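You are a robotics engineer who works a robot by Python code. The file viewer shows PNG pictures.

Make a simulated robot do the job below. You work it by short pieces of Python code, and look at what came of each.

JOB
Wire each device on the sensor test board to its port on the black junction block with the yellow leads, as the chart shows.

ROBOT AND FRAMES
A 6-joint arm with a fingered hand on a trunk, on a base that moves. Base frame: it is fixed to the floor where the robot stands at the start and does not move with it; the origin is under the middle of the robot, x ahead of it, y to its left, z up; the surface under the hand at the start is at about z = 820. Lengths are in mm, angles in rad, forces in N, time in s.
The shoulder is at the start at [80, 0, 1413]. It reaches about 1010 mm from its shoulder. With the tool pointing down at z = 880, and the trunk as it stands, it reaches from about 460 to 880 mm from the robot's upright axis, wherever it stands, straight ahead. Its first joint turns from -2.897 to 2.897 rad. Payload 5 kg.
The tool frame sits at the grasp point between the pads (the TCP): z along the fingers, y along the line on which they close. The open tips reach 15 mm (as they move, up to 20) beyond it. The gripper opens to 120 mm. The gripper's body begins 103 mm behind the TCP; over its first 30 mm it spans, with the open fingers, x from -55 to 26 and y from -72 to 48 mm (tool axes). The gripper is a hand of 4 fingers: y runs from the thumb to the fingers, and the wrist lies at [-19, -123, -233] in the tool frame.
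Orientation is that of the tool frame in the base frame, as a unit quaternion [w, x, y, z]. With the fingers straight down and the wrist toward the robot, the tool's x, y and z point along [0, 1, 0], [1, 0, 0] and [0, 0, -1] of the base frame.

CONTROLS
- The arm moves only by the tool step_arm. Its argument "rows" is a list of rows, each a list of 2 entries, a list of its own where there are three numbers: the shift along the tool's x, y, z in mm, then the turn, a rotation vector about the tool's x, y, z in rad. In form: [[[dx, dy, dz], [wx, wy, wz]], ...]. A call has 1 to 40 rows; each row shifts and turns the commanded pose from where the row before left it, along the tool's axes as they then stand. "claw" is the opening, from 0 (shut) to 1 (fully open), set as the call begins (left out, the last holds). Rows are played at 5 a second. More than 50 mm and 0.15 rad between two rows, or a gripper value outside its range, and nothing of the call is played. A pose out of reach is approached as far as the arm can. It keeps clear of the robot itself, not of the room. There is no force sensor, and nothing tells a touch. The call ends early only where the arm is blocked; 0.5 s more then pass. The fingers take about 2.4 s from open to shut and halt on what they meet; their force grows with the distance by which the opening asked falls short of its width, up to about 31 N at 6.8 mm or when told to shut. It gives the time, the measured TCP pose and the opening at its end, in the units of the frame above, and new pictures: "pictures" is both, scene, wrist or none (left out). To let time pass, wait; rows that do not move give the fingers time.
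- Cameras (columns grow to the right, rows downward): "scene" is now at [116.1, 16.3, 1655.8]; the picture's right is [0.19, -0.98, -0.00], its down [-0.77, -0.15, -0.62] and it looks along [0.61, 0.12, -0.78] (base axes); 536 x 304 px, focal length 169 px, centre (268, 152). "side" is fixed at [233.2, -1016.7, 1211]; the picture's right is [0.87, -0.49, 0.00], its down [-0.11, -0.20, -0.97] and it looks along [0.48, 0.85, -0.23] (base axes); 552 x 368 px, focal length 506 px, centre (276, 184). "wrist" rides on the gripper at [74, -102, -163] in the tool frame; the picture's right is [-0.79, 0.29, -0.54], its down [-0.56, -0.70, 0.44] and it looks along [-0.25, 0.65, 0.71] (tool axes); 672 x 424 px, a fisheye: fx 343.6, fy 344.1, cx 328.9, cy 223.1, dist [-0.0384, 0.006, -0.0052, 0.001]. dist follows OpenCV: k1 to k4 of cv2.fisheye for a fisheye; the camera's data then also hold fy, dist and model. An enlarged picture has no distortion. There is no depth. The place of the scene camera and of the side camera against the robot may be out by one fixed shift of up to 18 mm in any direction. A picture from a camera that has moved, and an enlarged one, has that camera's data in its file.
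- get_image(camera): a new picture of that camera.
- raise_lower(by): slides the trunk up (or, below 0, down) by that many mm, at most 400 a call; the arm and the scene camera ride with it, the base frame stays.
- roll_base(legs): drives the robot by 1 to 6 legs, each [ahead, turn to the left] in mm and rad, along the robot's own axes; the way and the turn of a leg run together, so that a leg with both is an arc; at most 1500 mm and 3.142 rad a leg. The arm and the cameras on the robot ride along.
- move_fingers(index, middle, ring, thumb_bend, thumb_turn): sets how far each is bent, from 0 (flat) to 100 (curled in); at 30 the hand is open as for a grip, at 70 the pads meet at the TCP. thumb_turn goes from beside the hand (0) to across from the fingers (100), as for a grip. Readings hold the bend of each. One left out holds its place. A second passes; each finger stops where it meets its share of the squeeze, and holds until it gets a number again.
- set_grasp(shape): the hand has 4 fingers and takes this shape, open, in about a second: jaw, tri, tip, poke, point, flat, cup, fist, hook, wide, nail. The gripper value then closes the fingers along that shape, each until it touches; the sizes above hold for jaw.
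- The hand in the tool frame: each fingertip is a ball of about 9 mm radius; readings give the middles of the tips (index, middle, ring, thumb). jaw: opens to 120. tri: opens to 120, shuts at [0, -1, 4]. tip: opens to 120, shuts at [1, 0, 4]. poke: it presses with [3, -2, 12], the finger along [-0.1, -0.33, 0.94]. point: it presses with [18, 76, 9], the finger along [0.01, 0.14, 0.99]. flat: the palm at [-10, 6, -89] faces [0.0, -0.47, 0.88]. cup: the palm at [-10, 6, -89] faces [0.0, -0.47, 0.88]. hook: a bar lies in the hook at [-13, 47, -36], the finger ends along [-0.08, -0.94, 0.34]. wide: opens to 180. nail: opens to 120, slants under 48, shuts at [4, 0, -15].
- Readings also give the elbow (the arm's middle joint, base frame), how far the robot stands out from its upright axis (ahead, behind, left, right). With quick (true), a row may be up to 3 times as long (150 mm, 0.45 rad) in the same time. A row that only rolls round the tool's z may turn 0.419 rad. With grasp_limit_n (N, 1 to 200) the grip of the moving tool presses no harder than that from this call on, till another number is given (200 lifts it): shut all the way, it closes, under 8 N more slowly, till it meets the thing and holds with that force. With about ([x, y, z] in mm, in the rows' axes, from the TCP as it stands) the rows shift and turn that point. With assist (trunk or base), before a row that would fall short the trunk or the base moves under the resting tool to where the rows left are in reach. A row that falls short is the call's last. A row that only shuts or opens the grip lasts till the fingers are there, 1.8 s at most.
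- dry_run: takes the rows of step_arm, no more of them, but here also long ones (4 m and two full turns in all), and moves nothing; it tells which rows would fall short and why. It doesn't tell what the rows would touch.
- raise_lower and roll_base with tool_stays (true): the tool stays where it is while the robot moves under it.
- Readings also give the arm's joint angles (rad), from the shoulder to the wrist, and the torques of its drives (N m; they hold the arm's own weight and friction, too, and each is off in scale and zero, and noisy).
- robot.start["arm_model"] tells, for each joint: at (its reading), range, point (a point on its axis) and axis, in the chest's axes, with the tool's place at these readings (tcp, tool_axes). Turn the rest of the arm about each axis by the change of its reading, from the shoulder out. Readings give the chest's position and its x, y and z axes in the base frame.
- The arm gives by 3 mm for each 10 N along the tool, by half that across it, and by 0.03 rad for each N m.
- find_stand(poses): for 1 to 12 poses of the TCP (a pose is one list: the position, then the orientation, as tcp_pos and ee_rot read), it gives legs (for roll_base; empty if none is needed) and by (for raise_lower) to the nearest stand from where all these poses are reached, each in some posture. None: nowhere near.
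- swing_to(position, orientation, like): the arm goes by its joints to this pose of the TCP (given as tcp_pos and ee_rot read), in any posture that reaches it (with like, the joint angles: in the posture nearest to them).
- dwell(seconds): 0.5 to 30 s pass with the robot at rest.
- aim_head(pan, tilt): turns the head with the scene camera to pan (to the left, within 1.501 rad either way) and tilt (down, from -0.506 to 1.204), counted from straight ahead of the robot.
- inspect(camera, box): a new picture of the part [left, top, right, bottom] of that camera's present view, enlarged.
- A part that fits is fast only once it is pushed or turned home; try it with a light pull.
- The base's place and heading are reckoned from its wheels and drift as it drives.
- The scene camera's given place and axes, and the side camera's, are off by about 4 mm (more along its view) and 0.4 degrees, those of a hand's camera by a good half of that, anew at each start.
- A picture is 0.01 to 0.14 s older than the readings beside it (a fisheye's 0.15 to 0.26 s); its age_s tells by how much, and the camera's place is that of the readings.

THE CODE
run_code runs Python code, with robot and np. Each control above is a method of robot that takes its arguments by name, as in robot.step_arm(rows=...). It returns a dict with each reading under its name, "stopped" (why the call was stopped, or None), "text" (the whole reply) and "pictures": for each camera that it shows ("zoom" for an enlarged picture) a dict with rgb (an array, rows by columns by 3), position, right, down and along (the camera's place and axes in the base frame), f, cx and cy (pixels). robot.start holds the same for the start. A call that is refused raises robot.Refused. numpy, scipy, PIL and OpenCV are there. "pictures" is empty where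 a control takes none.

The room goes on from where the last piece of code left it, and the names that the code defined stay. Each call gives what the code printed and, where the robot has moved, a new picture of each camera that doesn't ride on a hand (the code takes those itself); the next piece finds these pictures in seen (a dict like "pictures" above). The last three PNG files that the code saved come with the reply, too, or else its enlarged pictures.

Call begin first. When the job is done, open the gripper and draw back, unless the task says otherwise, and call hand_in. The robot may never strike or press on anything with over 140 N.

Request:
begin()

```text
The code runs in /workdir/runs/start0.
time_s: 0.0
tcp_pos: [580.0, -131.8, 1099.1]
ee_rot: [0.0, 0.707, 0.707, 0.0]
opening: 119.7
shape: jaw
bend: [30.0, 30.0, 30.0, 30.0, 97.0]
fingertips: [[8.7, 67.3, 4.3], [-14.0, 69.5, 4.5], [-36.5, 69.2, -0.3], [-0.1, -69.3, 1.7]]
joint angles: [0.384, 0.422, 0.0, 2.197, 0.25, -1.998, -0.206]
joint torques: [0.35, 19.45, 1.4, 6.23, 0.34, 1.63, -0.01]
elbow: [267.7, -77.1, 1056.6]
trunk travel left (down, up): [-692.0, 148.0]
robot x, y, heading: [-1.0, 4.0, -0.001]
stands out: [671.0, 296.0, 338.0, 338.0]
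chest position: [-0.7, 0.5, 1413.0]
chest axes: [[1.0, 0.0, -0.0001], [0.0, 1.0, 0.0001], [0.0001, -0.0001, 1.0]]
head pan, tilt: [0.188, 0.899]
at 0 s; pictures: scene, side
```

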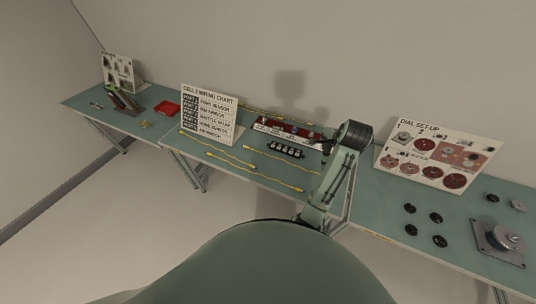

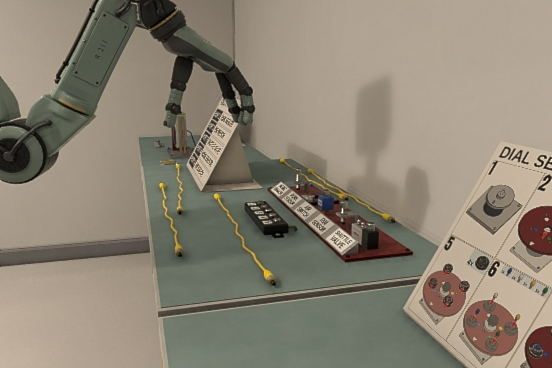

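```python
import numpy as np, json
from PIL import Image
print(robot.start.keys())
print(robot.start['arm_model'])
r=robot.inspect(camera='scene',box=[170,75,250,150]); Image.fromarray(r['pictures']['zoom']['rgb']).save('a.png')
print({k:v for k,v in r['pictures']['zoom'].items() if k!='rgb'}, r['pictures']['zoom']['rgb'].shape)
r=robot.inspect(camera='scene',box=[235,100,335,175]); Image.fromarray(r['pictures']['zoom']['rgb']).save('b.png')
r=robot.inspect(camera='side',box=[230,150,430,290]); Image.fromarray(r['pictures']['zoom']['rgb']).save('c.png')
```

```text
dict_keys(['stopped', 'text', 'time_s', 'tcp_pos', 'ee_rot', 'opening', 'shape', 'bend', 'fingertips', 'joint angles', 'joint torques', 'elbow', 'trunk travel left (down, up)', 'robot x, y, heading', 'stands out', 'chest position', 'chest axes', 'head pan, tilt', 'pictures', 'arm_model'])
{'at': [0.3838, 0.42254, 0.0, 2.19702, 0.24993, -1.99753, -0.2063], 'range': [[-2.86234, 2.86234], [-1.15192, 2.16421], [0.0, 0.0], [0.03491, 2.56563], [-2.86234, 2.86234], [-2.00713, 2.00713], [-3.00197, 3.00197]], 'point': [[79.9, 0.1, 105.1], [79.9, 0.1, 0.1], [126.3, -18.7, -111.3], [267.5, -75.7, -355.3], [348.9, -108.6, -280.3], [455.7, -151.7, -80.0], [497.8, -151.7, -135.9]], 'axis': [[0.0001, -0.0001, -1.0], [-0.3744, -0.9273, 0.0], [0.0, 0.0, 0.0], [-0.3744, -0.9273, 0.0], [0.4623, -0.1867, 0.8669], [-0.164, -0.9787, -0.1233], [0.6019, -0.0003, -0.7985]], 'slides': [False, False, False, False, False, False, False], 'tcp': [578.7, -132.3, -313.0], 'tool_axes': [[0.0005, 1.0, 0.0], [1.0, -0.0005, 0.0002], [0.0002, 0.0, -1.0]]}
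{'position': array([ 116.1,   16.3, 1655.8]), 'right': array([ 1.869e-01, -9.824e-01, -1.000e-04]), 'down': array([-0.7692, -0.1463, -0.622 ]), 'along': array([ 0.611 ,  0.1163, -0.783 ]), 'f': 684.1, 'cx': 503.1, 'cy': 312.1, 'age_s': 0.104} (304, 536, 3)
at 0 s; pictures: a.png, b.png, c.png
```

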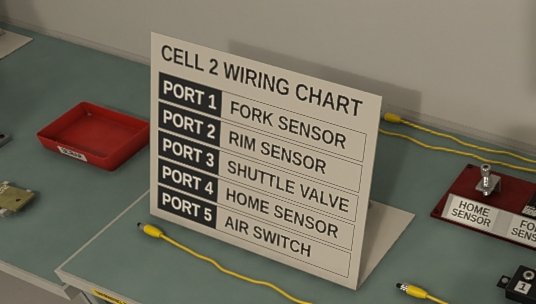

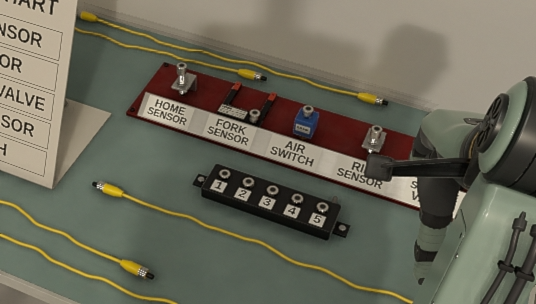

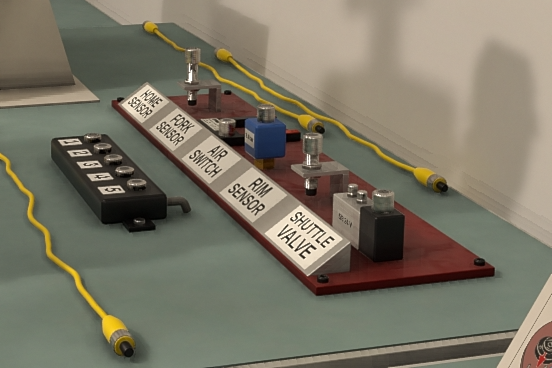

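```python
def zoom(cam,box,name=None):
    r=robot.inspect(camera=cam,box=box); p=r['pictures']['zoom']
    if name: Image.fromarray(p['rgb']).save(name)
    return p
zoom('side',[240,245,310,295],'a.png')
zoom('side',[235,190,315,245],'b.png')
zoom('side',[320,195,410,255],'c.png')
```

```text
at 0 s; pictures: a.png, b.png, c.png
```

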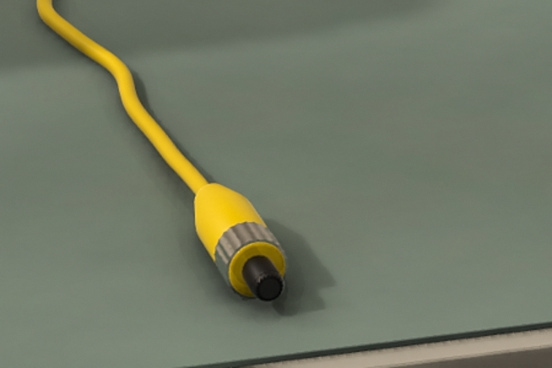

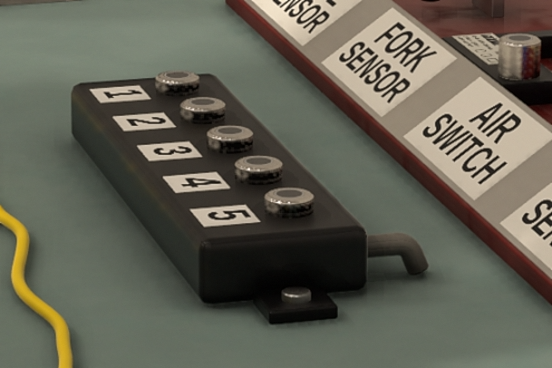

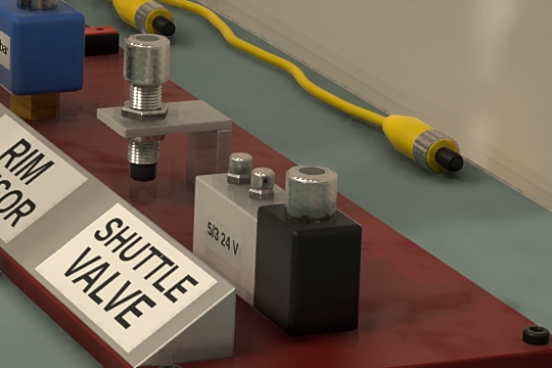

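```python
zoom('scene',[165,90,345,205],'a.png')
r=robot.get_image(camera='wrist'); p=r['pictures']['wrist']; Image.fromarray(p['rgb']).save('b.png'); print({k:v for k,v in p.items() if k!='rgb'})
zoom('side',[140,140,300,290],'c.png')
```

```text
{'position': array([ 476.4,  -58.7, 1264.1]), 'right': array([ 0.2869, -0.7902,  0.5415]), 'down': array([-0.7014, -0.5583, -0.4431]), 'along': array([ 0.6525, -0.2527, -0.7144]), 'f': 343.6, 'cx': 328.9, 'cy': 223.1, 'fy': 344.1, 'dist': array([-0.0384,  0.006 , -0.0052,  0.001 ]), 'model': 'fisheye', 'age_s': 0.212}
at 0 s; pictures: a.png, b.png, c.png
```

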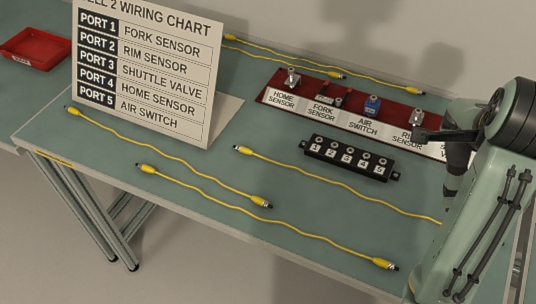

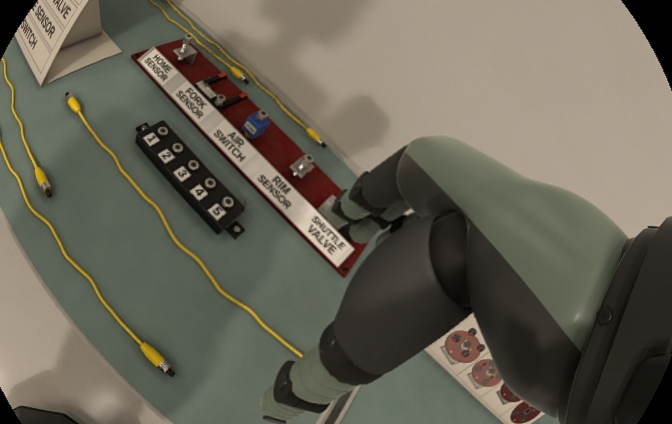

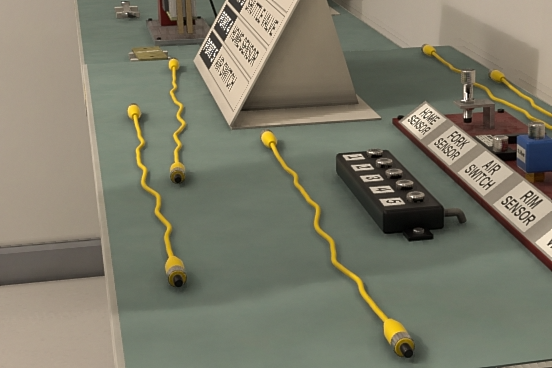

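```python
import time, cv2
from scipy.spatial.transform import Rotation as Rot
np.set_printoptions(precision=3,suppress=True,linewidth=150)
def unit(v):
    v=np.array(v,float); return v/np.linalg.norm(v)
def camR(p): return np.array([p['right'],p['down'],p['along']],float).T
def ray(p,u,v):
    if p.get('model')=='fisheye':
        K=np.array([[p['f'],0,p['cx']],[0,p['fy'],p['cy']],[0,0,1]])
        x,y=cv2.fisheye.undistortPoints(np.array([[[u,v]]],float),K,np.array(p['dist'],float))[0,0]
    else:
        x=(u-p['cx'])/p['f']; y=(v-p['cy'])/p['f']
    return np.array(p['position'],float),unit(camR(p)@np.array([x,y,1]))
def proj(p,X):
    c=camR(p).T@(np.array(X,float)-p['position'])
    if p.get('model')=='fisheye':
        r=np.hypot(c[0],c[1]); th=np.arctan2(r,c[2]); k=p['dist']
        td=th*(1+k[0]*th**2+k[1]*th**4+k[2]*th**6+k[3]*th**8)
        return np.array([p['cx']+p['f']*td*c[0]/max(r,1e-9),p['cy']+p['fy']*td*c[1]/max(r,1e-9)])
    return np.array([p['cx']+p['f']*c[0]/c[2],p['cy']+p['f']*c[1]/c[2]])
def onz(p,u,v,z):
    o,d=ray(p,u,v); return o+d*(z-o[2])/d[2]
def tri(rays):
    A=np.zeros((3,3));b=np.zeros(3)
    for o,d in rays:
        M=np.eye(3)-np.outer(d,d);A+=M;b+=M@o
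    X=np.linalg.solve(A,b)
    return X,np.array([np.linalg.norm(np.cross(X-o,d)) for o,d in rays])
S=zoom('scene',[165,90,345,205]); W=robot.get_image(camera='wrist')['pictures']['wrist']
for n,(u,v) in dict(A1=(74,111),A2=(260,202),B1=(146,170),B2=(382,263),C1=(245,150),D1=(230,36),D2=(412,90),E2=(335,75)).items():
    print(n,onz(S,u,v,827))
for n,(u,v) in dict(chartFR=(205,150),chartBR=(245,100),chartFL=(73,100),tabFL=(10,138),tabF=(440,304),boardFL=(255,100),boardBL=(277,67)).items():
    print(n,onz(S,u,v,820))
for n,(a,b) in dict(p1=((319,138),(163,130)),p5=((383,160),(228,202)),home=((290,70),(188,38)),air=((373,97),(262,115)),fork=((330,100),(219,98)),rim=((417,110),(308,160))).items():
    print(n,tri([ray(S,*a),ray(W,*b)]))
print(robot.start['text'])
```

```text
A1 [824.917 760.303 827.   ]
A2 [639.027 211.753 827.   ]
B1 [676.287 496.659 827.   ]
B2 [542.085 -66.018 827.   ]
C1 [779.177 284.675 827.   ]
D1 [1214.312  451.752  827.   ]
D2 [1072.096 -106.591  827.   ]
E2 [1094.415  108.936  827.   ]
chartFR [766.442 383.362 820.   ]
chartBR [955.805 333.884 820.   ]
chartFL [869.047 790.17  820.   ]
tabFL [712.775 876.603 820.   ]
tabF [ 480.942 -182.463  820.   ]
boardFL [960.849 307.358 820.   ]
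boardBL [1106.131  279.487  820.   ]
p1 (array([819.193, 109.262, 852.949]), array([6.988, 6.988]))
p5 (array([736.235, -45.067, 908.956]), array([5.887, 5.887]))
home (array([1026.551,  225.602,  875.737]), array([5.419, 5.419]))
air (array([1006.61 ,   -1.313,  835.627]), array([6.293, 6.293]))
fork (array([1070.891,  116.91 ,  747.709]), array([2.933, 2.933]))
rim (array([1199.849, -153.851,  635.305]), array([0.542, 0.542]))
time_s: 0.0
tcp_pos: [580.0, -131.8, 1099.1]
ee_rot: [0.0, 0.707, 0.707, 0.0]
opening: 119.7
shape: jaw
bend: [30.0, 30.0, 30.0, 30.0, 97.0]
fingertips: [[8.7, 67.3, 4.3], [-14.0, 69.5, 4.5], [-36.5, 69.2, -0.3], [-0.1, -69.3, 1.7]]
joint angles: [0.384, 0.422, 0.0, 2.197, 0.25, -1.998, -0.206]
joint torques: [0.35, 19.45, 1.4, 6.23, 0.34, 1.63, -0.01]
elbow: [267.7, -77.1, 1056.6]
trunk travel left (down, up): [-692.0, 148.0]
robot x, y, heading: [-1.0, 4.0, -0.001]
stands out: [671.0, 296.0, 338.0, 338.0]
chest position: [-0.7, 0.5, 1413.0]
chest axes: [[1.0, 0.0, -0.0001], [0.0, 1.0, 0.0001], [0.0001, -0.0001, 1.0]]
head pan, tilt: [0.188, 0.899]
at 0 s; pictures: 011_zoom.png
```

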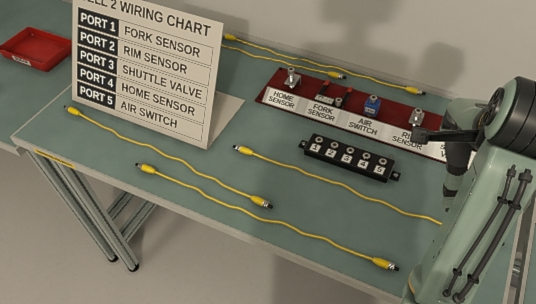

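```python
D=zoom('side',[230,150,430,290])
for n,(a,b) in dict(p1=((319,138),(92,136)),p5=((383,160),(137,183)),home=((290,70),(192,50)),air=((373,97),(266,107)),fork=((330,100),(227,121)),rim=((417,110),(313,134)),D2=((412,90),(428,178)),E2=((335,75),(310,123)),D1=((230,36),(222,53))).items():
    print(n,tri([ray(S,*a),ray(D,*b)]))
print(onz(D,384,193,885),onz(D,150,27,827), onz(D,117,335,827))
r=robot.set_grasp(shape='tip'); print(r['text'])
zoom('side',[140,0,300,140],'a.png')
r=robot.step_arm(rows=[[[0,0,0],[0,0,0]]]*8,claw=0.15,pictures='wrist'); print(r['text'])
Image.fromarray(r['pictures']['wrist']['rgb']).save('b.png')
zoom('side',[140,0,300,140],'c.png')
```

```text
p1 (array([816.008, 109.395, 867.424]), array([0.374, 0.374]))
p5 (array([779.567, -44.853, 865.578]), array([1.08, 1.08]))
home (array([993.308, 214.122, 915.484]), array([3.737, 3.737]))
air (array([943.348,  -3.119, 904.237]), array([2.469, 2.469]))
fork (array([965.319, 102.864, 860.648]), array([6.768, 6.768]))
rim (array([ 917.979, -110.443,  905.419]), array([3.376, 3.376]))
D2 (array([1058.227, -105.371,  843.045]), array([3.146, 3.146]))
E2 (array([1077.733,  106.257,  845.66 ]), array([3.566, 3.566]))
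D1 (array([1180.249,  437.355,  854.873]), array([1.787, 1.787]))
[ 911.472 -219.255  885.   ] [1271.648  785.463  827.   ] [ 651.723 -244.715  827.   ]
time_s: 0.9
tcp_pos: [579.8, -131.8, 1099.2]
ee_rot: [0.0, 0.708, 0.707, 0.0]
opening: 116.2
shape: tip
bend: [32.0, 90.0, 94.0, 30.0, 97.0]
fingertips: [[0.4, 63.9, 4.8], [-12.2, -4.9, -50.1], [-32.9, -7.7, -63.3], [0.5, -70.1, 2.3]]
joint angles: [0.384, 0.422, 0.0, 2.197, 0.25, -1.998, -0.206]
joint torques: [-0.41, 19.7, 0.62, 5.67, 0.3, 1.54, -0.13]
elbow: [267.7, -77.1, 1056.6]
trunk travel left (down, up): [-692.0, 148.0]
robot x, y, heading: [-1.0, 4.0, -0.001]
stands out: [655.0, 296.0, 338.0, 338.0]
chest position: [-0.8, 0.5, 1413.0]
chest axes: [[1.0, 0.0, 0.0], [0.0, 1.0, 0.0001], [0.0, -0.0001, 1.0]]
head pan, tilt: [0.188, 0.899]
time_s: 4.7
tcp_pos: [579.9, -131.8, 1099.1]
ee_rot: [0.0, 0.707, 0.707, 0.0]
opening: 19.2
shape: tip
bend: [64.0, 93.0, 95.0, 64.0, 100.0]
fingertips: [[1.9, 18.0, 4.8], [-10.4, -4.5, -55.1], [-33.6, -7.7, -65.3], [0.0, -19.6, 2.6]]
joint angles: [0.384, 0.422, 0.0, 2.197, 0.25, -1.998, -0.206]
joint torques: [0.1, 19.31, 1.27, 6.82, 0.29, 1.64, -0.11]
elbow: [267.7, -77.1, 1056.6]
joints allow a turn about the tool's z of: [0.524, -0.175]
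trunk travel left (down, up): [-692.0, 148.0]
robot x, y, heading: [-1.0, 4.0, -0.001]
stands out: [630.0, 296.0, 338.0, 338.0]
chest position: [-0.7, 0.5, 1413.0]
chest axes: [[1.0, 0.0, -0.0001], [0.0, 1.0, 0.0001], [0.0001, -0.0001, 1.0]]
head pan, tilt: [0.188, 0.899]
at 5 s; pictures: scene, side, a.png, b.png, c.png
```

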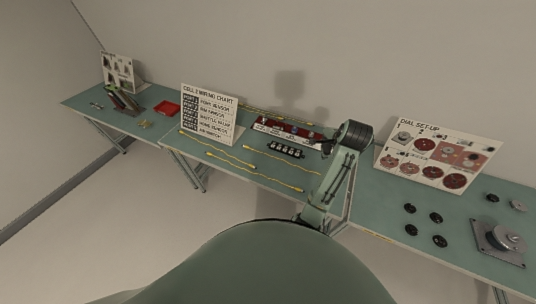

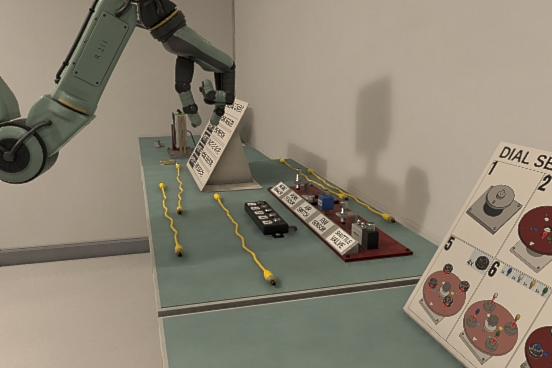

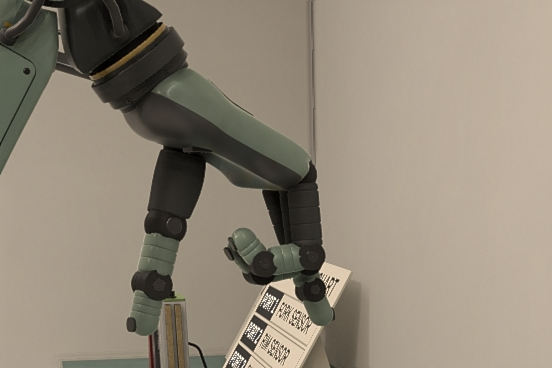

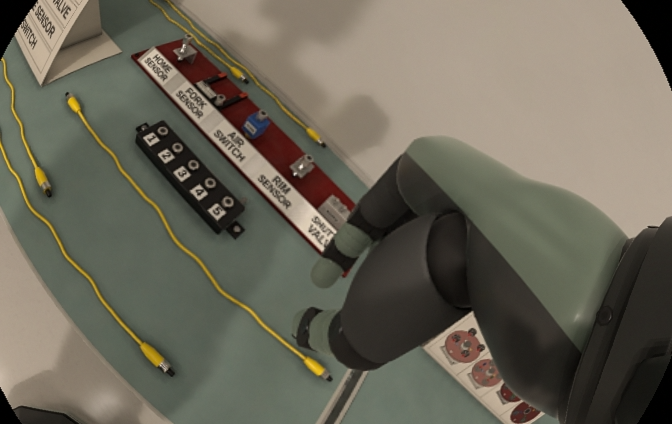

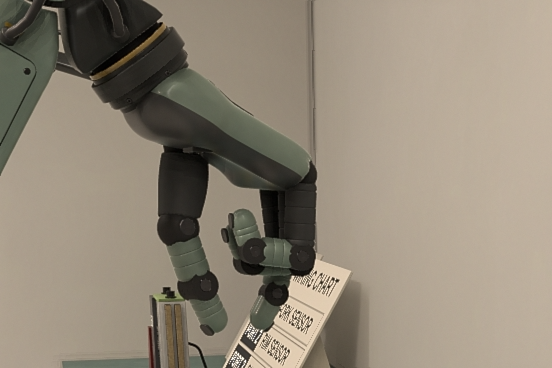

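```python
lib='''
import numpy as np, cv2, time
from PIL import Image, ImageDraw
from scipy.spatial.transform import Rotation as Rot
from scipy.optimize import least_squares
AM=robot.start['arm_model']
JI=[0,1,3,4,5,6]
Q0=np.array(AM['at'])[JI]; RNG=np.array(AM['range'])[JI]; PT=np.array(AM['point'])[JI]; AX=np.array([unit(AM['axis'][i]) for i in JI])
T0=np.array(AM['tcp']); R0=Rot.from_matrix(np.array(AM['tool_axes']).T).as_matrix()
def rotm(a,t):
    K=np.array([[0,-a[2],a[1]],[a[2],0,-a[0]],[-a[1],a[0],0]]); return np.eye(3)+np.sin(t)*K+(1-np.cos(t))*K@K
def fk(q,full=False):
    R=np.eye(3);t=np.zeros(3);ps=[];ax=[]
    for i in range(6):
        ps.append(R@PT[i]+t);ax.append(R@AX[i])
        Ri=rotm(AX[i],q[i]-Q0[i]); t=t+R@(PT[i]-Ri@PT[i]); R=R@Ri
    if full: return R@T0+t,R@R0,np.array(ps),np.array(ax)
    return R@T0+t,R@R0
def ik(p,R,q,it=60):
    q=np.array(q,float)
    for k in range(it):
        P,Rr,ps,ax=fk(q,True)
        e=np.r_[(p-P)/300,Rot.from_matrix(R@Rr.T).as_rotvec()]
        if np.linalg.norm(e)<1e-5: break
        J=np.array([np.r_[np.cross(ax[i],P-ps[i])/300,ax[i]] for i in range(6)]).T
        dq=J.T@np.linalg.solve(J@J.T+1e-4*np.eye(6),e)
        m=np.abs(dq).max()
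        q=q+dq*min(1,0.3/m)
    return q,np.linalg.norm(e)
def margin(q): return np.minimum(q-RNG[:,0],RNG[:,1]-q)
def q2R(q): return Rot.from_quat([q[1],q[2],q[3],q[0]]).as_matrix()
def R2q(R):
    x,y,z,w=Rot.from_matrix(R).as_quat(); return [float(w),float(x),float(y),float(z)]
ST={}
def upd(r):
    if 'tcp_pos' in r:
        ST.update(r); ST['p']=np.array(r['tcp_pos'],float); ST['R']=q2R(r['ee_rot'])
        ST['q']=np.array(r['joint angles'])[JI]; ST['cp']=np.array(r['chest position'],float); ST['cR']=np.array(r['chest axes'],float).T
    return r
def tochest(p,R,cp=None,cR=None):
    cp=ST['cp'] if cp is None else cp; cR=ST['cR'] if cR is None else cR
    return cR.T@(p-cp),cR.T@R
'''
exec(lib)
r=upd(robot.get_image(camera='wrist'))
print(r.keys()); print(r['text'])
r=upd(robot.dwell(seconds=0.5)); print(repr(r['tcp_pos']),repr(r['ee_rot']),r['joint angles'])
print(fk(ST['q'])[0]+ST['cp'])
print([m for m in dir(robot) if not m.startswith('_')])
```

```text
dict_keys(['stopped', 'text', 'taken', 'pictures'])
taken
[579.9, -131.8, 1099.1] [0.0, 0.707, 0.707, 0.0] [0.384, 0.422, 0.0, 2.197, 0.25, -1.998, -0.206]
[ 577.716 -131.784 1099.668]
['Refused', 'start']
at 5 s; pictures: scene, side
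```

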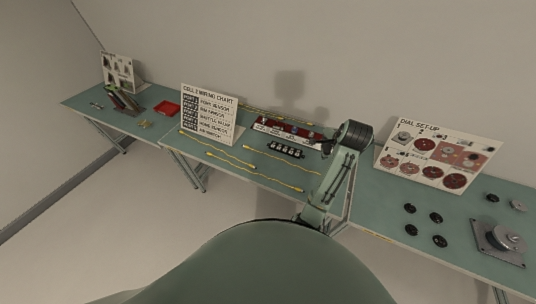

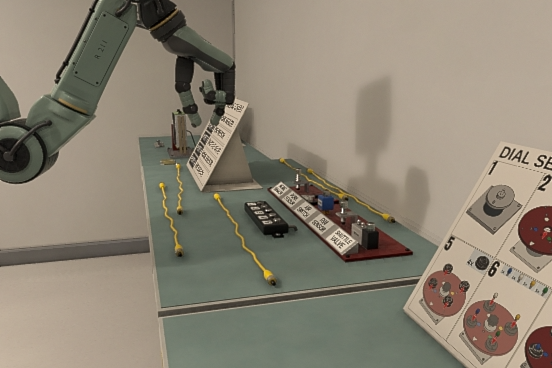

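```python
TH=np.radians(-12.6); e1=np.array([np.cos(TH),np.sin(TH),0]); e2=np.array([-np.sin(TH),np.cos(TH),0]); Z=np.array([0,0,1.])
def TW(a,b,z): return a*e1+b*e2+z*Z
def WT(p): return np.array([p@e1,p@e2,p[2]])
def hd(deg): return np.cos(np.radians(deg))*e1+np.sin(np.radians(deg))*e2
def Rpick(deg,al=45):
    d=hd(deg);a=np.radians(al); z=np.sin(a)*d-np.cos(a)*Z; x=-np.cos(a)*d-np.sin(a)*Z
    return np.array([x,np.cross(z,x),z]).T
def Rins(deg,al=45):
    h=hd(deg);a=np.radians(al); z=np.cos(a)*h-np.sin(a)*Z; x=np.sin(a)*h+np.cos(a)*Z
    return np.array([x,np.cross(z,x),z]).T
def iks(p,R,cp,cR=np.eye(3)):
    pc,Rc=tochest(p,R,cp,cR); out=[]
    for q5 in (-2,-0.7,0.7,2):
      for q6 in (-1.2,1.2):
        q=np.array([-np.arctan2(pc[1],pc[0]-80),0.9,1.3,q5,q6,0.]); q,e=ik(pc,Rc,q)
        q=(q+np.pi)%(2*np.pi)-np.pi
        if e<1e-3 and q[2]>0 and abs(q[0])<1.6 and not any(np.abs(q-o).max()<0.01 for o in out): out.append(q)
    return sorted(out,key=lambda q:q[4])
for cp in (np.array([0,0,1413.]),TW(120,150,1350.)):
  print('chest',cp)
  for nm,p,R in [('pickB2',TW(544,51,835),Rpick(-90)),('pickD2',TW(1040,123,835),Rpick(-90)),('pickC1',TW(700,445,835),Rpick(90)),('pick0',TW(650,200,835),Rpick(0)),
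    ('port1 h90',TW(772,281,890),Rins(90)),('port1 h45',TW(772,281,890),Rins(45)),('port1 h0',TW(772,281,890),Rins(0)),
    ('home h45',TW(922,422,935),Rins(45)),('home h0',TW(922,422,935),Rins(0)),('shut h45',TW(930,-20,915),Rins(45))]:
    s=iks(p,R,cp)
    print(nm,[(np.round(q,2),round(margin(q).min(),2),round(fk(q,True)[2][2][2]+cp[2])) for q in s[:1]])
```

```text
chest [   0.    0. 1413.]
pickB2 [(array([-0.27,  0.02,  1.68, -0.92, -1.38,  0.25]), np.float64(0.62), 1007)]
pickD2 []
pickC1 []
pick0 [(array([ 0.08,  0.11,  1.58,  0.68, -0.96, -1.89]), np.float64(0.99), 1013)]
port1 h90 [(array([ 0.07,  0.53,  1.04,  0.7 , -0.82,  0.14]), np.float64(1.01), 1080)]
port1 h45 [(array([-0.22,  0.38,  1.27, -0.54, -0.82,  1.69]), np.float64(1.19), 1050)]
port1 h0 [(array([-0.42,  0.83,  0.48, -1.  , -1.33,  2.76]), np.float64(0.24), 1166)]
home h45 []
home h0 []
shut h45 [(array([ 0.34,  0.77,  0.67,  0.16, -0.48,  0.84]), np.float64(0.64), 1148)]
chest [ 149.831  120.21  1350.   ]
pickB2 [(array([ 0.07, -0.37,  2.22, -0.76, -1.23, -0.1 ]), np.float64(0.34), 957)]
pickD2 []
pickC1 [(array([ 0.02,  0.73,  0.78,  0.85, -2.03, -3.03]), np.float64(-0.03), 1073)]
pick0 [(array([ 0.51, -0.14,  2.04,  0.85, -1.4 , -2.07]), np.float64(0.53), 942)]
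port1 h90 [(array([ 0.36,  0.21,  1.71,  0.74, -1.28,  0.16]), np.float64(0.73), 960)]
port1 h45 [(array([ 0.02,  0.  ,  1.97, -0.23, -1.03,  1.28]), np.float64(0.6), 943)]
port1 h0 [(array([-0.32,  0.22,  1.69, -0.94, -1.6 ,  2.19]), np.float64(0.41), 962)]
home h45 [(array([-0.18,  0.48,  1.44, -0.41, -1.03,  1.5 ]), np.float64(0.97), 1006)]
home h0 [(array([-0.39,  0.81,  0.84, -0.96, -1.49,  2.45]), np.float64(0.51), 1097)]
shut h45 [(array([ 0.63,  0.5 ,  1.35,  0.39, -0.95,  0.57]), np.float64(1.06), 1011)]
at 5 s; pictures: none, as the robot has not moved
```

```python
r=upd(robot.raise_lower(by=60))
r=upd(robot.roll_base(legs=[[0,TH-np.pi/2],[-170,0]])); print(r['text'])
r=upd(robot.roll_base(legs=[[0,np.pi/2]])); print(r['text'])
```

```text
time_s: 13.0
tcp_pos: [-221.8, -361.6, 1161.2]
ee_rot: [0.002, 0.993, -0.116, -0.001]
opening: 19.2
shape: tip
bend: [64.0, 93.0, 95.0, 64.0, 100.0]
fingertips: [[1.9, 18.0, 4.8], [-10.4, -4.5, -55.1], [-33.6, -7.7, -65.3], [0.0, -19.6, 2.6]]
joint angles: [0.384, 0.421, 0.0, 2.199, 0.251, -1.997, -0.206]
joint torques: [-0.34, 19.89, 0.66, 6.28, 0.39, 1.74, 0.0]
elbow: [-96.4, -75.6, 1116.3]
trunk travel left (down, up): [-752.0, 88.0]
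robot x, y, heading: [37.1, 169.8, -1.796]
stands out: [625.0, 296.0, 338.0, 338.0]
chest position: [40.6, 172.3, 1472.2]
chest axes: [[-0.2291, -0.9734, 0.0035], [0.9734, -0.2291, 0.0], [0.0008, 0.0034, 1.0]]
head pan, tilt: [0.188, 0.899]
time_s: 17.8
tcp_pos: [571.8, -95.0, 1160.1]
ee_rot: [0.0, 0.785, 0.619, 0.0]
opening: 19.2
shape: tip
bend: [64.0, 93.0, 95.0, 64.0, 100.0]
fingertips: [[1.9, 18.0, 4.8], [-10.4, -4.5, -55.1], [-33.6, -7.7, -65.3], [0.0, -19.6, 2.6]]
joint angles: [0.384, 0.422, 0.0, 2.201, 0.25, -2.0, -0.206]
joint torques: [-0.35, 20.02, 0.63, 5.64, 0.19, 1.37, -0.07]
elbow: [282.1, 33.6, 1116.0]
trunk travel left (down, up): [-752.0, 88.0]
robot x, y, heading: [37.8, 168.0, -0.229]
stands out: [629.0, 296.0, 338.0, 338.0]
chest position: [40.2, 167.2, 1472.0]
chest axes: [[0.973, -0.2308, 0.0], [0.2308, 0.973, 0.0], [0.0, 0.0, 1.0]]
head pan, tilt: [0.188, 0.899]
at 18 s; pictures: scene, side
```

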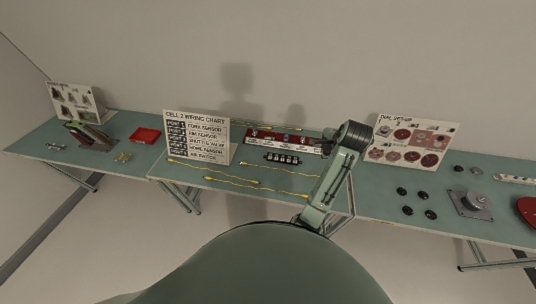

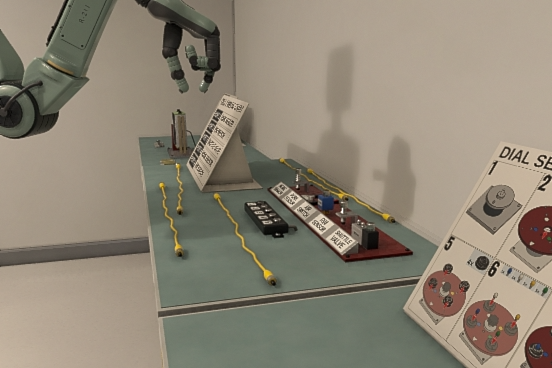

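```python
r=upd(robot.roll_base(legs=[[140,0]])); print(r['text'])
r=upd(robot.aim_head(pan=0.15,tilt=0.85))
S=zoom('scene',[165,85,385,215],'a.png')
```

```text
time_s: 19.4
tcp_pos: [703.8, -127.7, 1161.1]
ee_rot: [0.0, 0.785, 0.619, 0.0]
opening: 19.2
shape: tip
bend: [64.0, 93.0, 95.0, 64.0, 100.0]
fingertips: [[1.9, 18.0, 4.8], [-10.4, -4.5, -55.1], [-33.6, -7.7, -65.3], [0.0, -19.6, 2.6]]
joint angles: [0.384, 0.422, 0.0, 2.201, 0.25, -2.0, -0.206]
joint torques: [-0.17, 19.29, 0.83, 6.25, 0.34, 1.72, 0.03]
elbow: [418.6, -2.2, 1119.3]
trunk travel left (down, up): [-752.0, 88.0]
robot x, y, heading: [176.3, 136.9, -0.236]
stands out: [626.0, 296.0, 338.0, 338.0]
chest position: [172.9, 136.4, 1472.5]
chest axes: [[0.9727, -0.2319, 0.0023], [0.2319, 0.9727, 0.0001], [-0.0022, 0.0005, 1.0]]
head pan, tilt: [0.188, 0.899]
at 20 s; pictures: scene, side, a.png
```

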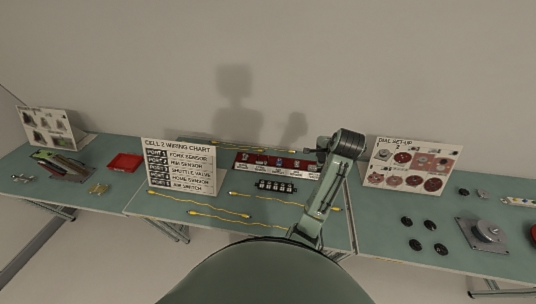

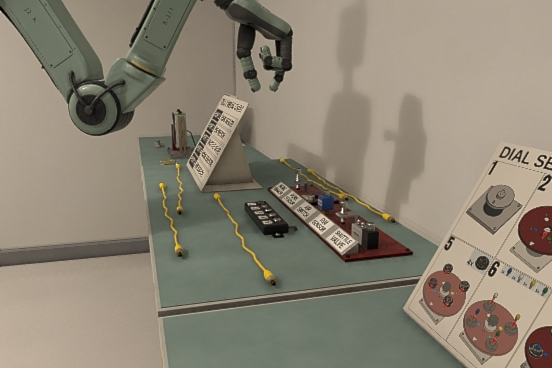

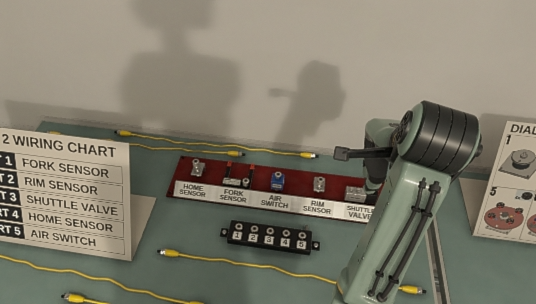

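```python
HS=np.array([[1,18,4,10],[0,-19,3,10],[8,40,-38,12],[8,45,-105,18],[0,-38,-30,12],[0,-50,-70,15],[0,-50,-110,22],[-35,40,-45,12],[-35,0,-42,12],[-36,45,-105,18],[-15,0,-125,40],[-19,-60,-160,45],[-19,-90,-195,45],[-19,-123,-233,65],[74,-102,-163,25]],float)
HN=['idx','thb','idxPIP','idxK','thbIP','thb2','thb3','ringP','ringD','ringK','palm','palm2','flange','wrist','cam']
ENV=dict(zt=830.,wall=1125.)
BOX={'chart':([660,520,800],[870,970,1090]),'dial':([800,-800,800],[1100,-260,1090]),'board':([850,-70,800],[975,490,905]),'block':([735,85,800],[800,320,866])}
def clear(p,R,q,cp,cR):
    C=[(n,WT(p+R@s[:3]),s[3]) for n,s in zip(HN,HS)]
    _,_,ps,_=fk(q,True); el=cp+cR@ps[2]; wr=cp+cR@ps[4]
    C+=[('elbow',WT(el),70),('fore',WT(.5*el+.5*wr),55),('fore2',WT(.25*el+.75*wr),55)]
    out={}
    def put(k,d,n):
        if k not in out or d<out[k][0]: out[k]=(round(float(d)),n)
    for n,c,r in C:
        put('table',np.hypot(max(0,505-c[0]),max(0,c[2]-ENV['zt']))-r,n); put('wall',ENV['wall']-c[0]-r,n)
        for k,(lo,hi) in BOX.items(): put(k,np.linalg.norm(c-np.clip(c,lo,hi))-r,n)
    return out
def interp(p0,R0_,wps,smm,srad):
    poses=[]
    for p1,R1 in wps:
        w=Rot.from_matrix(R0_.T@R1).as_rotvec()
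        n=max(1,int(np.ceil(max(np.linalg.norm(p1-p0)/smm,np.linalg.norm(w)/srad))))
        for i in range(1,n+1): poses.append((p0+(p1-p0)*i/n,R0_@Rot.from_rotvec(w*i/n).as_matrix()))
        p0,R0_=p1,R1
    return poses
def check(wps,verbose=True,start=None):
    p0,R0_,q,cp=start if start else (ST['p'],ST['R'],ST['q'],ST['cp'])
    mm=np.ones(6)*9;cl={};emax=0;jump=0;q6=9
    for p,R in interp(p0,R0_,wps,20,0.08):
        qn,e=ik(*tochest(p,R,cp),q); jump=max(jump,np.abs(qn-q).max()); q=qn; emax=max(emax,e); mm=np.minimum(mm,margin(q)); q6=min(q6,abs(q[4]))
        for k,v in clear(p,R,q,cp,ST['cR']).items():
            if k not in cl or v[0]<cl[k][0]: cl[k]=v
    if verbose: print('check: err %.3f jump %.2f |q6|min %.2f'%(emax,jump,q6),'margin',np.round(mm,2),'q',np.round(q,2),{k:v for k,v in cl.items() if v[0]<60})
    return dict(ok=emax<2e-3 and mm.min()>-0.005 and jump<0.6,cl=cl,q=q,mm=mm)
def go(wps,smm=30,srad=0.1,claw=None,force=False,verbose=False,**kw):
    if isinstance(wps,tuple): wps=[wps]
    wps=[(np.array(p,float),R) for p,R in wps]
    c=check(wps,verbose)
    if not force and (not c['ok'] or min(c['cl'][k][0] for k in ('chart','dial','wall'))<5 or c['cl']['table'][0]<-8):
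        check(wps); raise RuntimeError('path refused by my check')
    p,R=ST['p'],ST['R'];rows=[]
    for p1,R1 in interp(p,R,wps,smm,srad):
        rows.append([(R.T@(p1-p)).tolist(),Rot.from_matrix(R.T@R1).as_rotvec().tolist()]); p,R=p1,R1
    if claw is not None: kw['claw']=claw
    for i in range(0,len(rows),40):
        r=upd(robot.step_arm(rows=rows[i:i+40],**kw))
        if r['stopped']: print('STOPPED',r['stopped']); print(r['text']); break
    return r
def state():
    print('t',ST['time_s'],'TCP(table)',np.round(WT(ST['p']),1),'open',ST['opening'],'q',ST['q'],'chest z',ST['cp'][2],'tips',ST['fingertips'][0],ST['fingertips'][3])
def shot(cam='wrist',name=None):
    p=robot.get_image(camera=cam)['pictures'][cam]; p['tp']=ST['p'].copy(); p['tR']=ST['R'].copy()
    if name: Image.fromarray(p['rgb']).save(name)
    return p
def zoom(cam,box,name=None):
    r=robot.inspect(camera=cam,box=[float(b) for b in box]); p=r['pictures']['zoom']; p['tp']=ST['p'].copy(); p['tR']=ST['R'].copy(); p['cam']=cam
    if name: Image.fromarray(p['rgb']).save(name)
    return p
check([(TW(740,150,1050),Rins(90))])
go((TW(740,150,1050),Rins(90))); state()
r=upd(robot.dwell(seconds=0.5)); state()
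W1=shot('wrist','a.png')
```

```text
check: err 0.000 jump 0.07 |q6|min 1.57 margin [2.41 1.36 0.39 1.98 0.03 2.85] q [ 0.45  0.21  1.83  0.89 -1.57  0.04] {}
t 22.3 TCP(table) [ 740.   149.6 1049.7] open 19.2 q [ 0.449  0.211  1.827  0.881 -1.576  0.037] chest z 1473.0 tips [1.9, 18.0, 4.8] [0.0, -19.6, 2.6]
t 22.8 TCP(table) [ 739.6  149.9 1050. ] open 19.2 q [ 0.447  0.208  1.833  0.88  -1.574  0.038] chest z 1473.0 tips [1.9, 18.0, 4.8] [0.0, -19.6, 2.6]
at 23 s; pictures: scene, side, a.png
```

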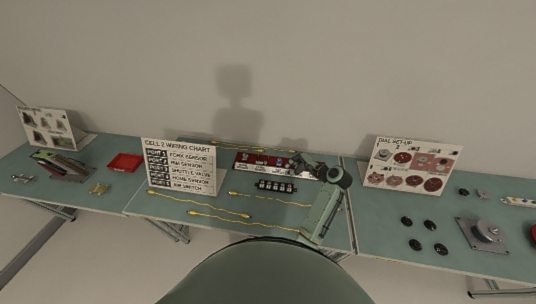

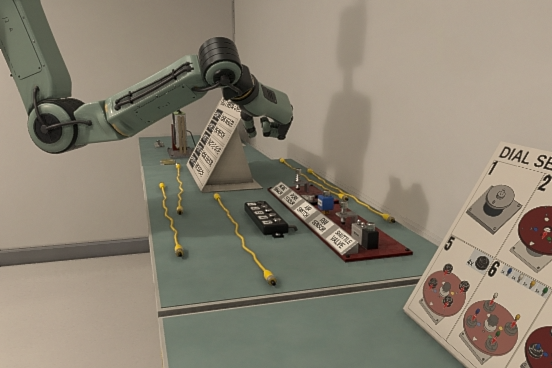

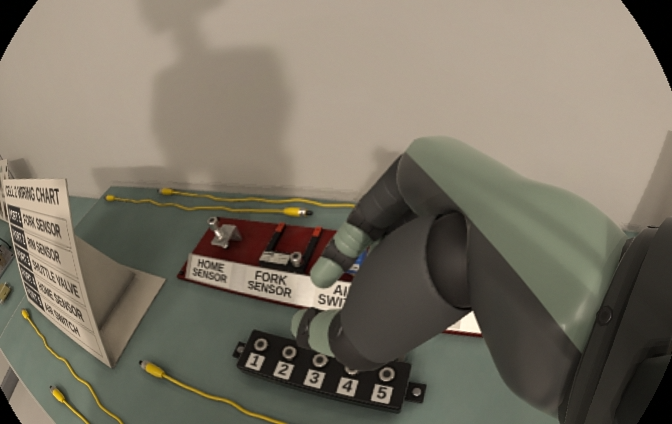

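```python
def settle(t=0.6): return upd(robot.dwell(seconds=t))
def zoomat(cam,X,wpx,name=None,base=None):
    b=base or shot(cam); u,v=proj(b,X); H,Wd=b['rgb'].shape[:2]; h=wpx*H/Wd
    u=np.clip(u,wpx/2,Wd-wpx/2); v=np.clip(v,h/2,H-h/2)
    return zoom(cam,[u-wpx/2,v-h/2,u+wpx/2,v+h/2],name)
go((TW(765,80,950),Rins(90)),verbose=True); settle(); state()
W2=shot('wrist','a.png')
z1=zoomat('wrist',TW(772,220,862),150,'b.png',W2); print({k:v for k,v in z1.items() if k not in('rgb','tR')})
z2=zoomat('wrist',TW(700,445,835),112,'c.png',W2)
```

```text
check: err 0.000 jump 0.07 |q6|min 1.44 margin [2.31 1.37 0.79 1.92 0.45 2.71] q [ 0.55  0.3   1.4   0.94 -1.44 -0.29] {'board': (57, 'ringP')}
t 24.9 TCP(table) [767.2  80.8 951.3] open 19.2 q [ 0.552  0.3    1.4    0.944 -1.438 -0.295] chest z 1473.0 tips [1.9, 18.0, 4.8] [0.0, -19.6, 2.6]
{'position': array([ 651.3, -128.2, 1117.8]), 'right': array([ 0.079, -0.981, -0.176]), 'down': array([-0.698,  0.072, -0.713]), 'along': array([ 0.712,  0.18 , -0.679]), 'f': 1195.7, 'cx': 819.3, 'cy': -41.3, 'age_s': 0.193, 'tp': array([766.3, -88.5, 951.3]), 'cam': 'wrist'}
at 25 s; pictures: scene, side, a.png, b.png, c.png
```

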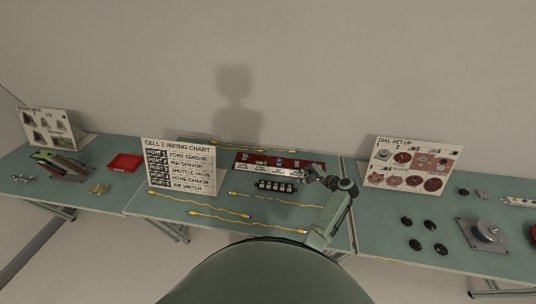

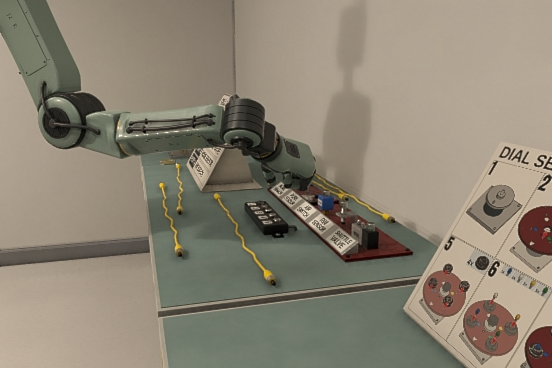

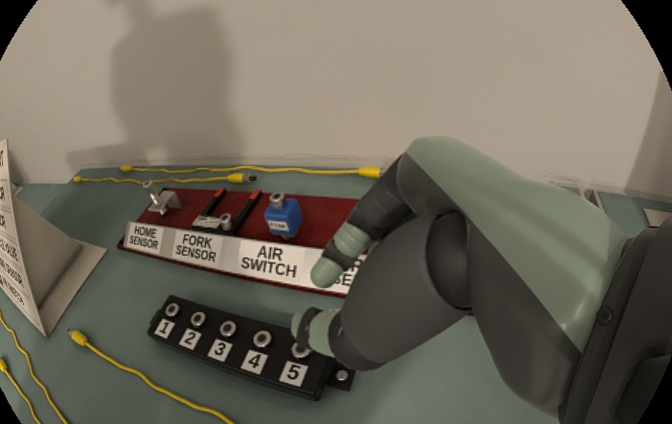

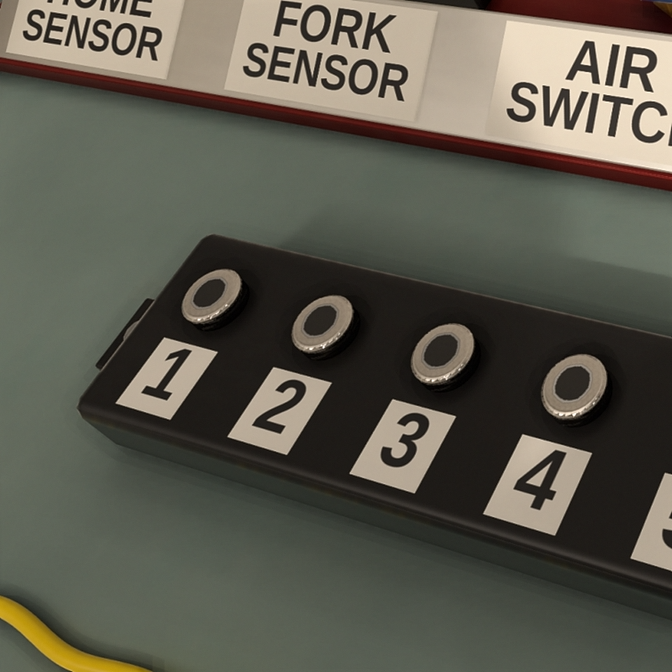

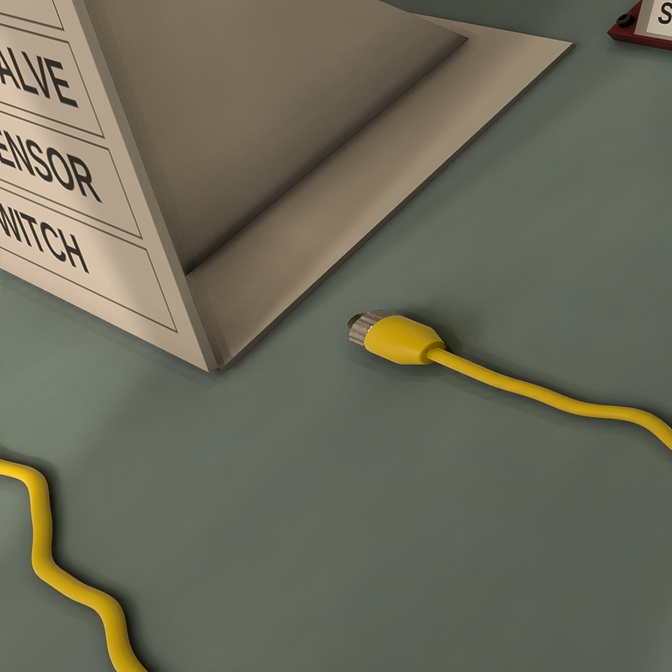

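```python
def projN(p,X):
    c=(np.array(X,float)-p['position'])@camR(p)
    if p.get('model')=='fisheye':
        r=np.hypot(c[...,0],c[...,1]); th=np.arctan2(r,c[...,2]); k=p['dist']
        td=th*(1+k[0]*th**2+k[1]*th**4+k[2]*th**6+k[3]*th**8)/np.maximum(r,1e-9)
        return np.stack([p['cx']+p['f']*td*c[...,0],p['cy']+p['fy']*td*c[...,1]],-1)
    return np.stack([p['cx']+p['f']*c[...,0]/c[...,2],p['cy']+p['f']*c[...,1]/c[...,2]],-1)
def samp(p,X,img=None):
    uv=projN(p,X).astype(np.float32); return cv2.remap(p['rgb'] if img is None else img,uv[...,0],uv[...,1],cv2.INTER_LINEAR)
def ortho(p,C,half,res,ax=None):
    a,b=ax if ax is not None else (-e2,-e1)
    hx,hy=(half,half) if np.isscalar(half) else half
    gx=np.arange(-hx,hx+1e-6,res);gy=np.arange(-hy,hy+1e-6,res)
    return samp(p,C+gx[None,:,None]*a+gy[:,None,None]*b)
def findsock(p,C,half=22,rh=4.6):
    res=0.2; im=ortho(p,C,half,res); g=im.astype(np.float32).mean(2)
    k=np.arange(-40,41)*res; rr=np.hypot(k[None],k[:,None])
    inn=(rr<rh-0.8).astype(np.float32); inn/=inn.sum()
    mi=cv2.filter2D(g,-1,inn); an=np.arctan2(k[:,None]+0*k[None],k[None]+0*k[:,None])
    sc=np.full(g.shape,1e9,np.float32)
    for s in range(6):
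        m=((rr>rh+0.7)&(rr<rh+2.6)&(((an+np.pi)//(np.pi/3))%6==s)).astype(np.float32); m/=m.sum()
        sc=np.minimum(sc,cv2.filter2D(g,-1,m)-mi)
    sc[:40]=-99;sc[-40:]=-99;sc[:,:40]=-99;sc[:,-40:]=-99
    iy,ix=np.unravel_index(sc.argmax(),sc.shape); c=np.array([ix,iy],float); best=sc.max()
    gs=cv2.GaussianBlur(g,(0,0),1.0)
    for it in range(3):
        th=np.linspace(0,2*np.pi,72,endpoint=False); rs=np.arange(rh-1.6,rh+1.6,0.05)/res
        X=(c[0]+np.cos(th)[:,None]*rs).astype(np.float32);Y=(c[1]+np.sin(th)[:,None]*rs).astype(np.float32)
        v=cv2.remap(gs,X,Y,cv2.INTER_LINEAR); d=np.gradient(cv2.GaussianBlur(v,(9,1),2),axis=1); j=d.argmax(1); P=np.c_[c[0]+np.cos(th)*rs[j],c[1]+np.sin(th)*rs[j]]
        s=least_squares(lambda x:np.hypot(P[:,0]-x[0],P[:,1]-x[1])-x[2],[c[0],c[1],rh/res],loss='soft_l1',f_scale=0.5); c=s.x[:2]
    X=C+(c[0]*res-half)*(-e2)+(c[1]*res-half)*(-e1)
    vis=im.copy(); cv2.circle(vis,(int(c[0]*16),int(c[1]*16)),int(s.x[2]*16),(255,0,0),1,cv2.LINE_AA,4)
    return dict(X=X,uv=proj(p,X),r=s.x[2]*res,score=float(best),rms=float(np.std(s.fun)*res),vis=vis)
def mosaic(ims,name,cols=5):
    h=max(i.shape[0] for i in ims);w=max(i.shape[1] for i in ims); rows=(len(ims)+cols-1)//cols
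    M=np.zeros((rows*h,min(cols,len(ims))*w,3),np.uint8)
    for k,i in enumerate(ims): M[k//cols*h:k//cols*h+i.shape[0],k%cols*w:k%cols*w+i.shape[1]]=i
    Image.fromarray(M).save(name)
SK={}
for n,a,b in [('p1',(260,343),(171,310)),('p2',(289,352),(198,318)),('p3',(320,359),(228,328)),('p5',(387,374),(302,351)),('home',(213,220),(147,185)),('fork',(297,256),(226,217))]:
    X,e=tri([ray(W1,*a),ray(W2,*b)]); print(n,WT(X),e); SK[n]=X
print(WT(onz(W2,277,196,900)))
for n,(u,v) in dict(p1=(210,293),p2=(321,321),p3=(442,350),p4=(573,383)).items():
    f=findsock(z1,onz(z1,u,v,SK['p1'][2])); print(n,WT(f['X']),f['r'],f['score'],f['rms'])
```

```text
p1 [771.369 288.708 846.655] [1.347 1.347]
p2 [770.759 247.022 847.076] [0.051 0.051]
p3 [770.533 206.881 846.801] [0.538 0.538]
p5 [768.567 126.328 843.312] [0.937 0.937]
home [925.831 429.479 896.421] [1.808 1.808]
fork [915.45  288.578 851.617] [0.009 0.009]
[907.562 192.894 900.   ]
p1 [771.122 288.096 846.655] 4.491293395071267 81.17315673828125 0.06232816162353445
p2 [770.449 247.829 846.655] 4.511887729616516 82.86103820800781 0.06226499930917842
p3 [769.772 207.509 846.655] 4.516676083227243 83.99958801269531 0.06624060567948784
p4 [769.108 167.196 846.655] 4.50998179655076 85.17782592773438 0.05934309621874802
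at 25 s; pictures: none, as the robot has not moved
```

```python
SK=dict(p1=TW(771,288,847),p2=TW(770.4,248,847),p3=TW(769.8,208,847),p4=TW(769,167,847),p5=TW(768.5,127,847),home=TW(925,429,896),fork=TW(915.5,288.5,852),air=TW(918,198,889),rim=TW(918,88,896),shut=TW(925,-25,878))
OBS=[]
def observe(names,tag='',store=True,half=22):
    b=shot('wrist'); ims=[];out={}
    for n in names:
        u,v=proj(b,SK[n])
        if not(30<u<640 and 30<v<405): continue
        z=zoomat('wrist',SK[n],80,None,b); f=findsock(z,SK[n],half)
        ok=f['score']>14 and f['rms']<0.25 and abs(f['r']-4.5)<0.45
        im=f['vis'].copy(); cv2.putText(im,n+tag+(' ok' if ok else ' X'),(3,15),0,0.5,(0,255,0),1); ims.append(im)
        if ok:
            out[n]=f['X']
            if store: OBS.append(dict(n=n,uv=f['uv'],cam={k:v for k,v in z.items() if k!='rgb'},r=f['r'],zs=SK[n][2],tag=tag))
        print(tag,n,np.round(WT(f['X']),1),'r %.2f sc %.0f rms %.2f'%(f['r'],f['score'],f['rms']),ok)
    return ims,out
ims=[]
ims+=observe(SK,'a')[0]
go((TW(860,-90,1010),Rins(90))); settle(); ims+=observe(SK,'b')[0]
go((TW(880,200,1020),Rins(80))); settle(); ims+=observe(SK,'c')[0]
mosaic(ims,'a.png',6)
```

```text
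a p1 [771.  287.7 847. ] r 4.50 sc 78 rms 0.06 True
a p2 [770.3 247.5 847. ] r 4.51 sc 89 rms 0.07 True
a p3 [769.6 207.1 847. ] r 4.52 sc 86 rms 0.07 True
a p4 [768.9 166.9 847. ] r 4.52 sc 82 rms 0.06 True
a p5 [756.6 125.  847. ] r 3.91 sc 23 rms 0.82 False
a home [927.4 432.8 896. ] r 4.52 sc 65 rms 0.08 True
a fork [913.7 289.4 852. ] r 4.46 sc 94 rms 0.07 True
a air [919.3 201.8 889. ] r 4.43 sc 91 rms 0.06 True
a rim [903.5  99.4 896. ] r 4.49 sc 3 rms 0.84 False
a shut [911.9 -36.4 878. ] r 4.51 sc -0 rms 0.71 False
check: err 0.000 jump 0.19 |q6|min 1.38 margin [2.17 1.24 0.43 1.87 0.54 2.38] q [ 0.69  0.93  0.47  0.99 -1.38 -0.63] {'dial': (3, 'palm2'), 'board': (56, 'ringP')}
Traceback (most recent call last):
  File "code13", line 19, in <module>
    go((TW(860,-90,1010),Rins(90))); settle(); ims+=observe(SK,'b')[0]
    ~~^^^^^^^^^^^^^^^^^^^^^^^^^^^^^
  File "code10", line 39, in go
    check(wps); raise RuntimeError('path refused by my check')
                ^^^^^^^^^^^^^^^^^^^^^^^^^^^^^^^^^^^^^^^^^^^^^^
RuntimeError: path refused by my check
at 25 s; pictures: 048_zoom.png, 049_zoom.png, 050_zoom.png
```

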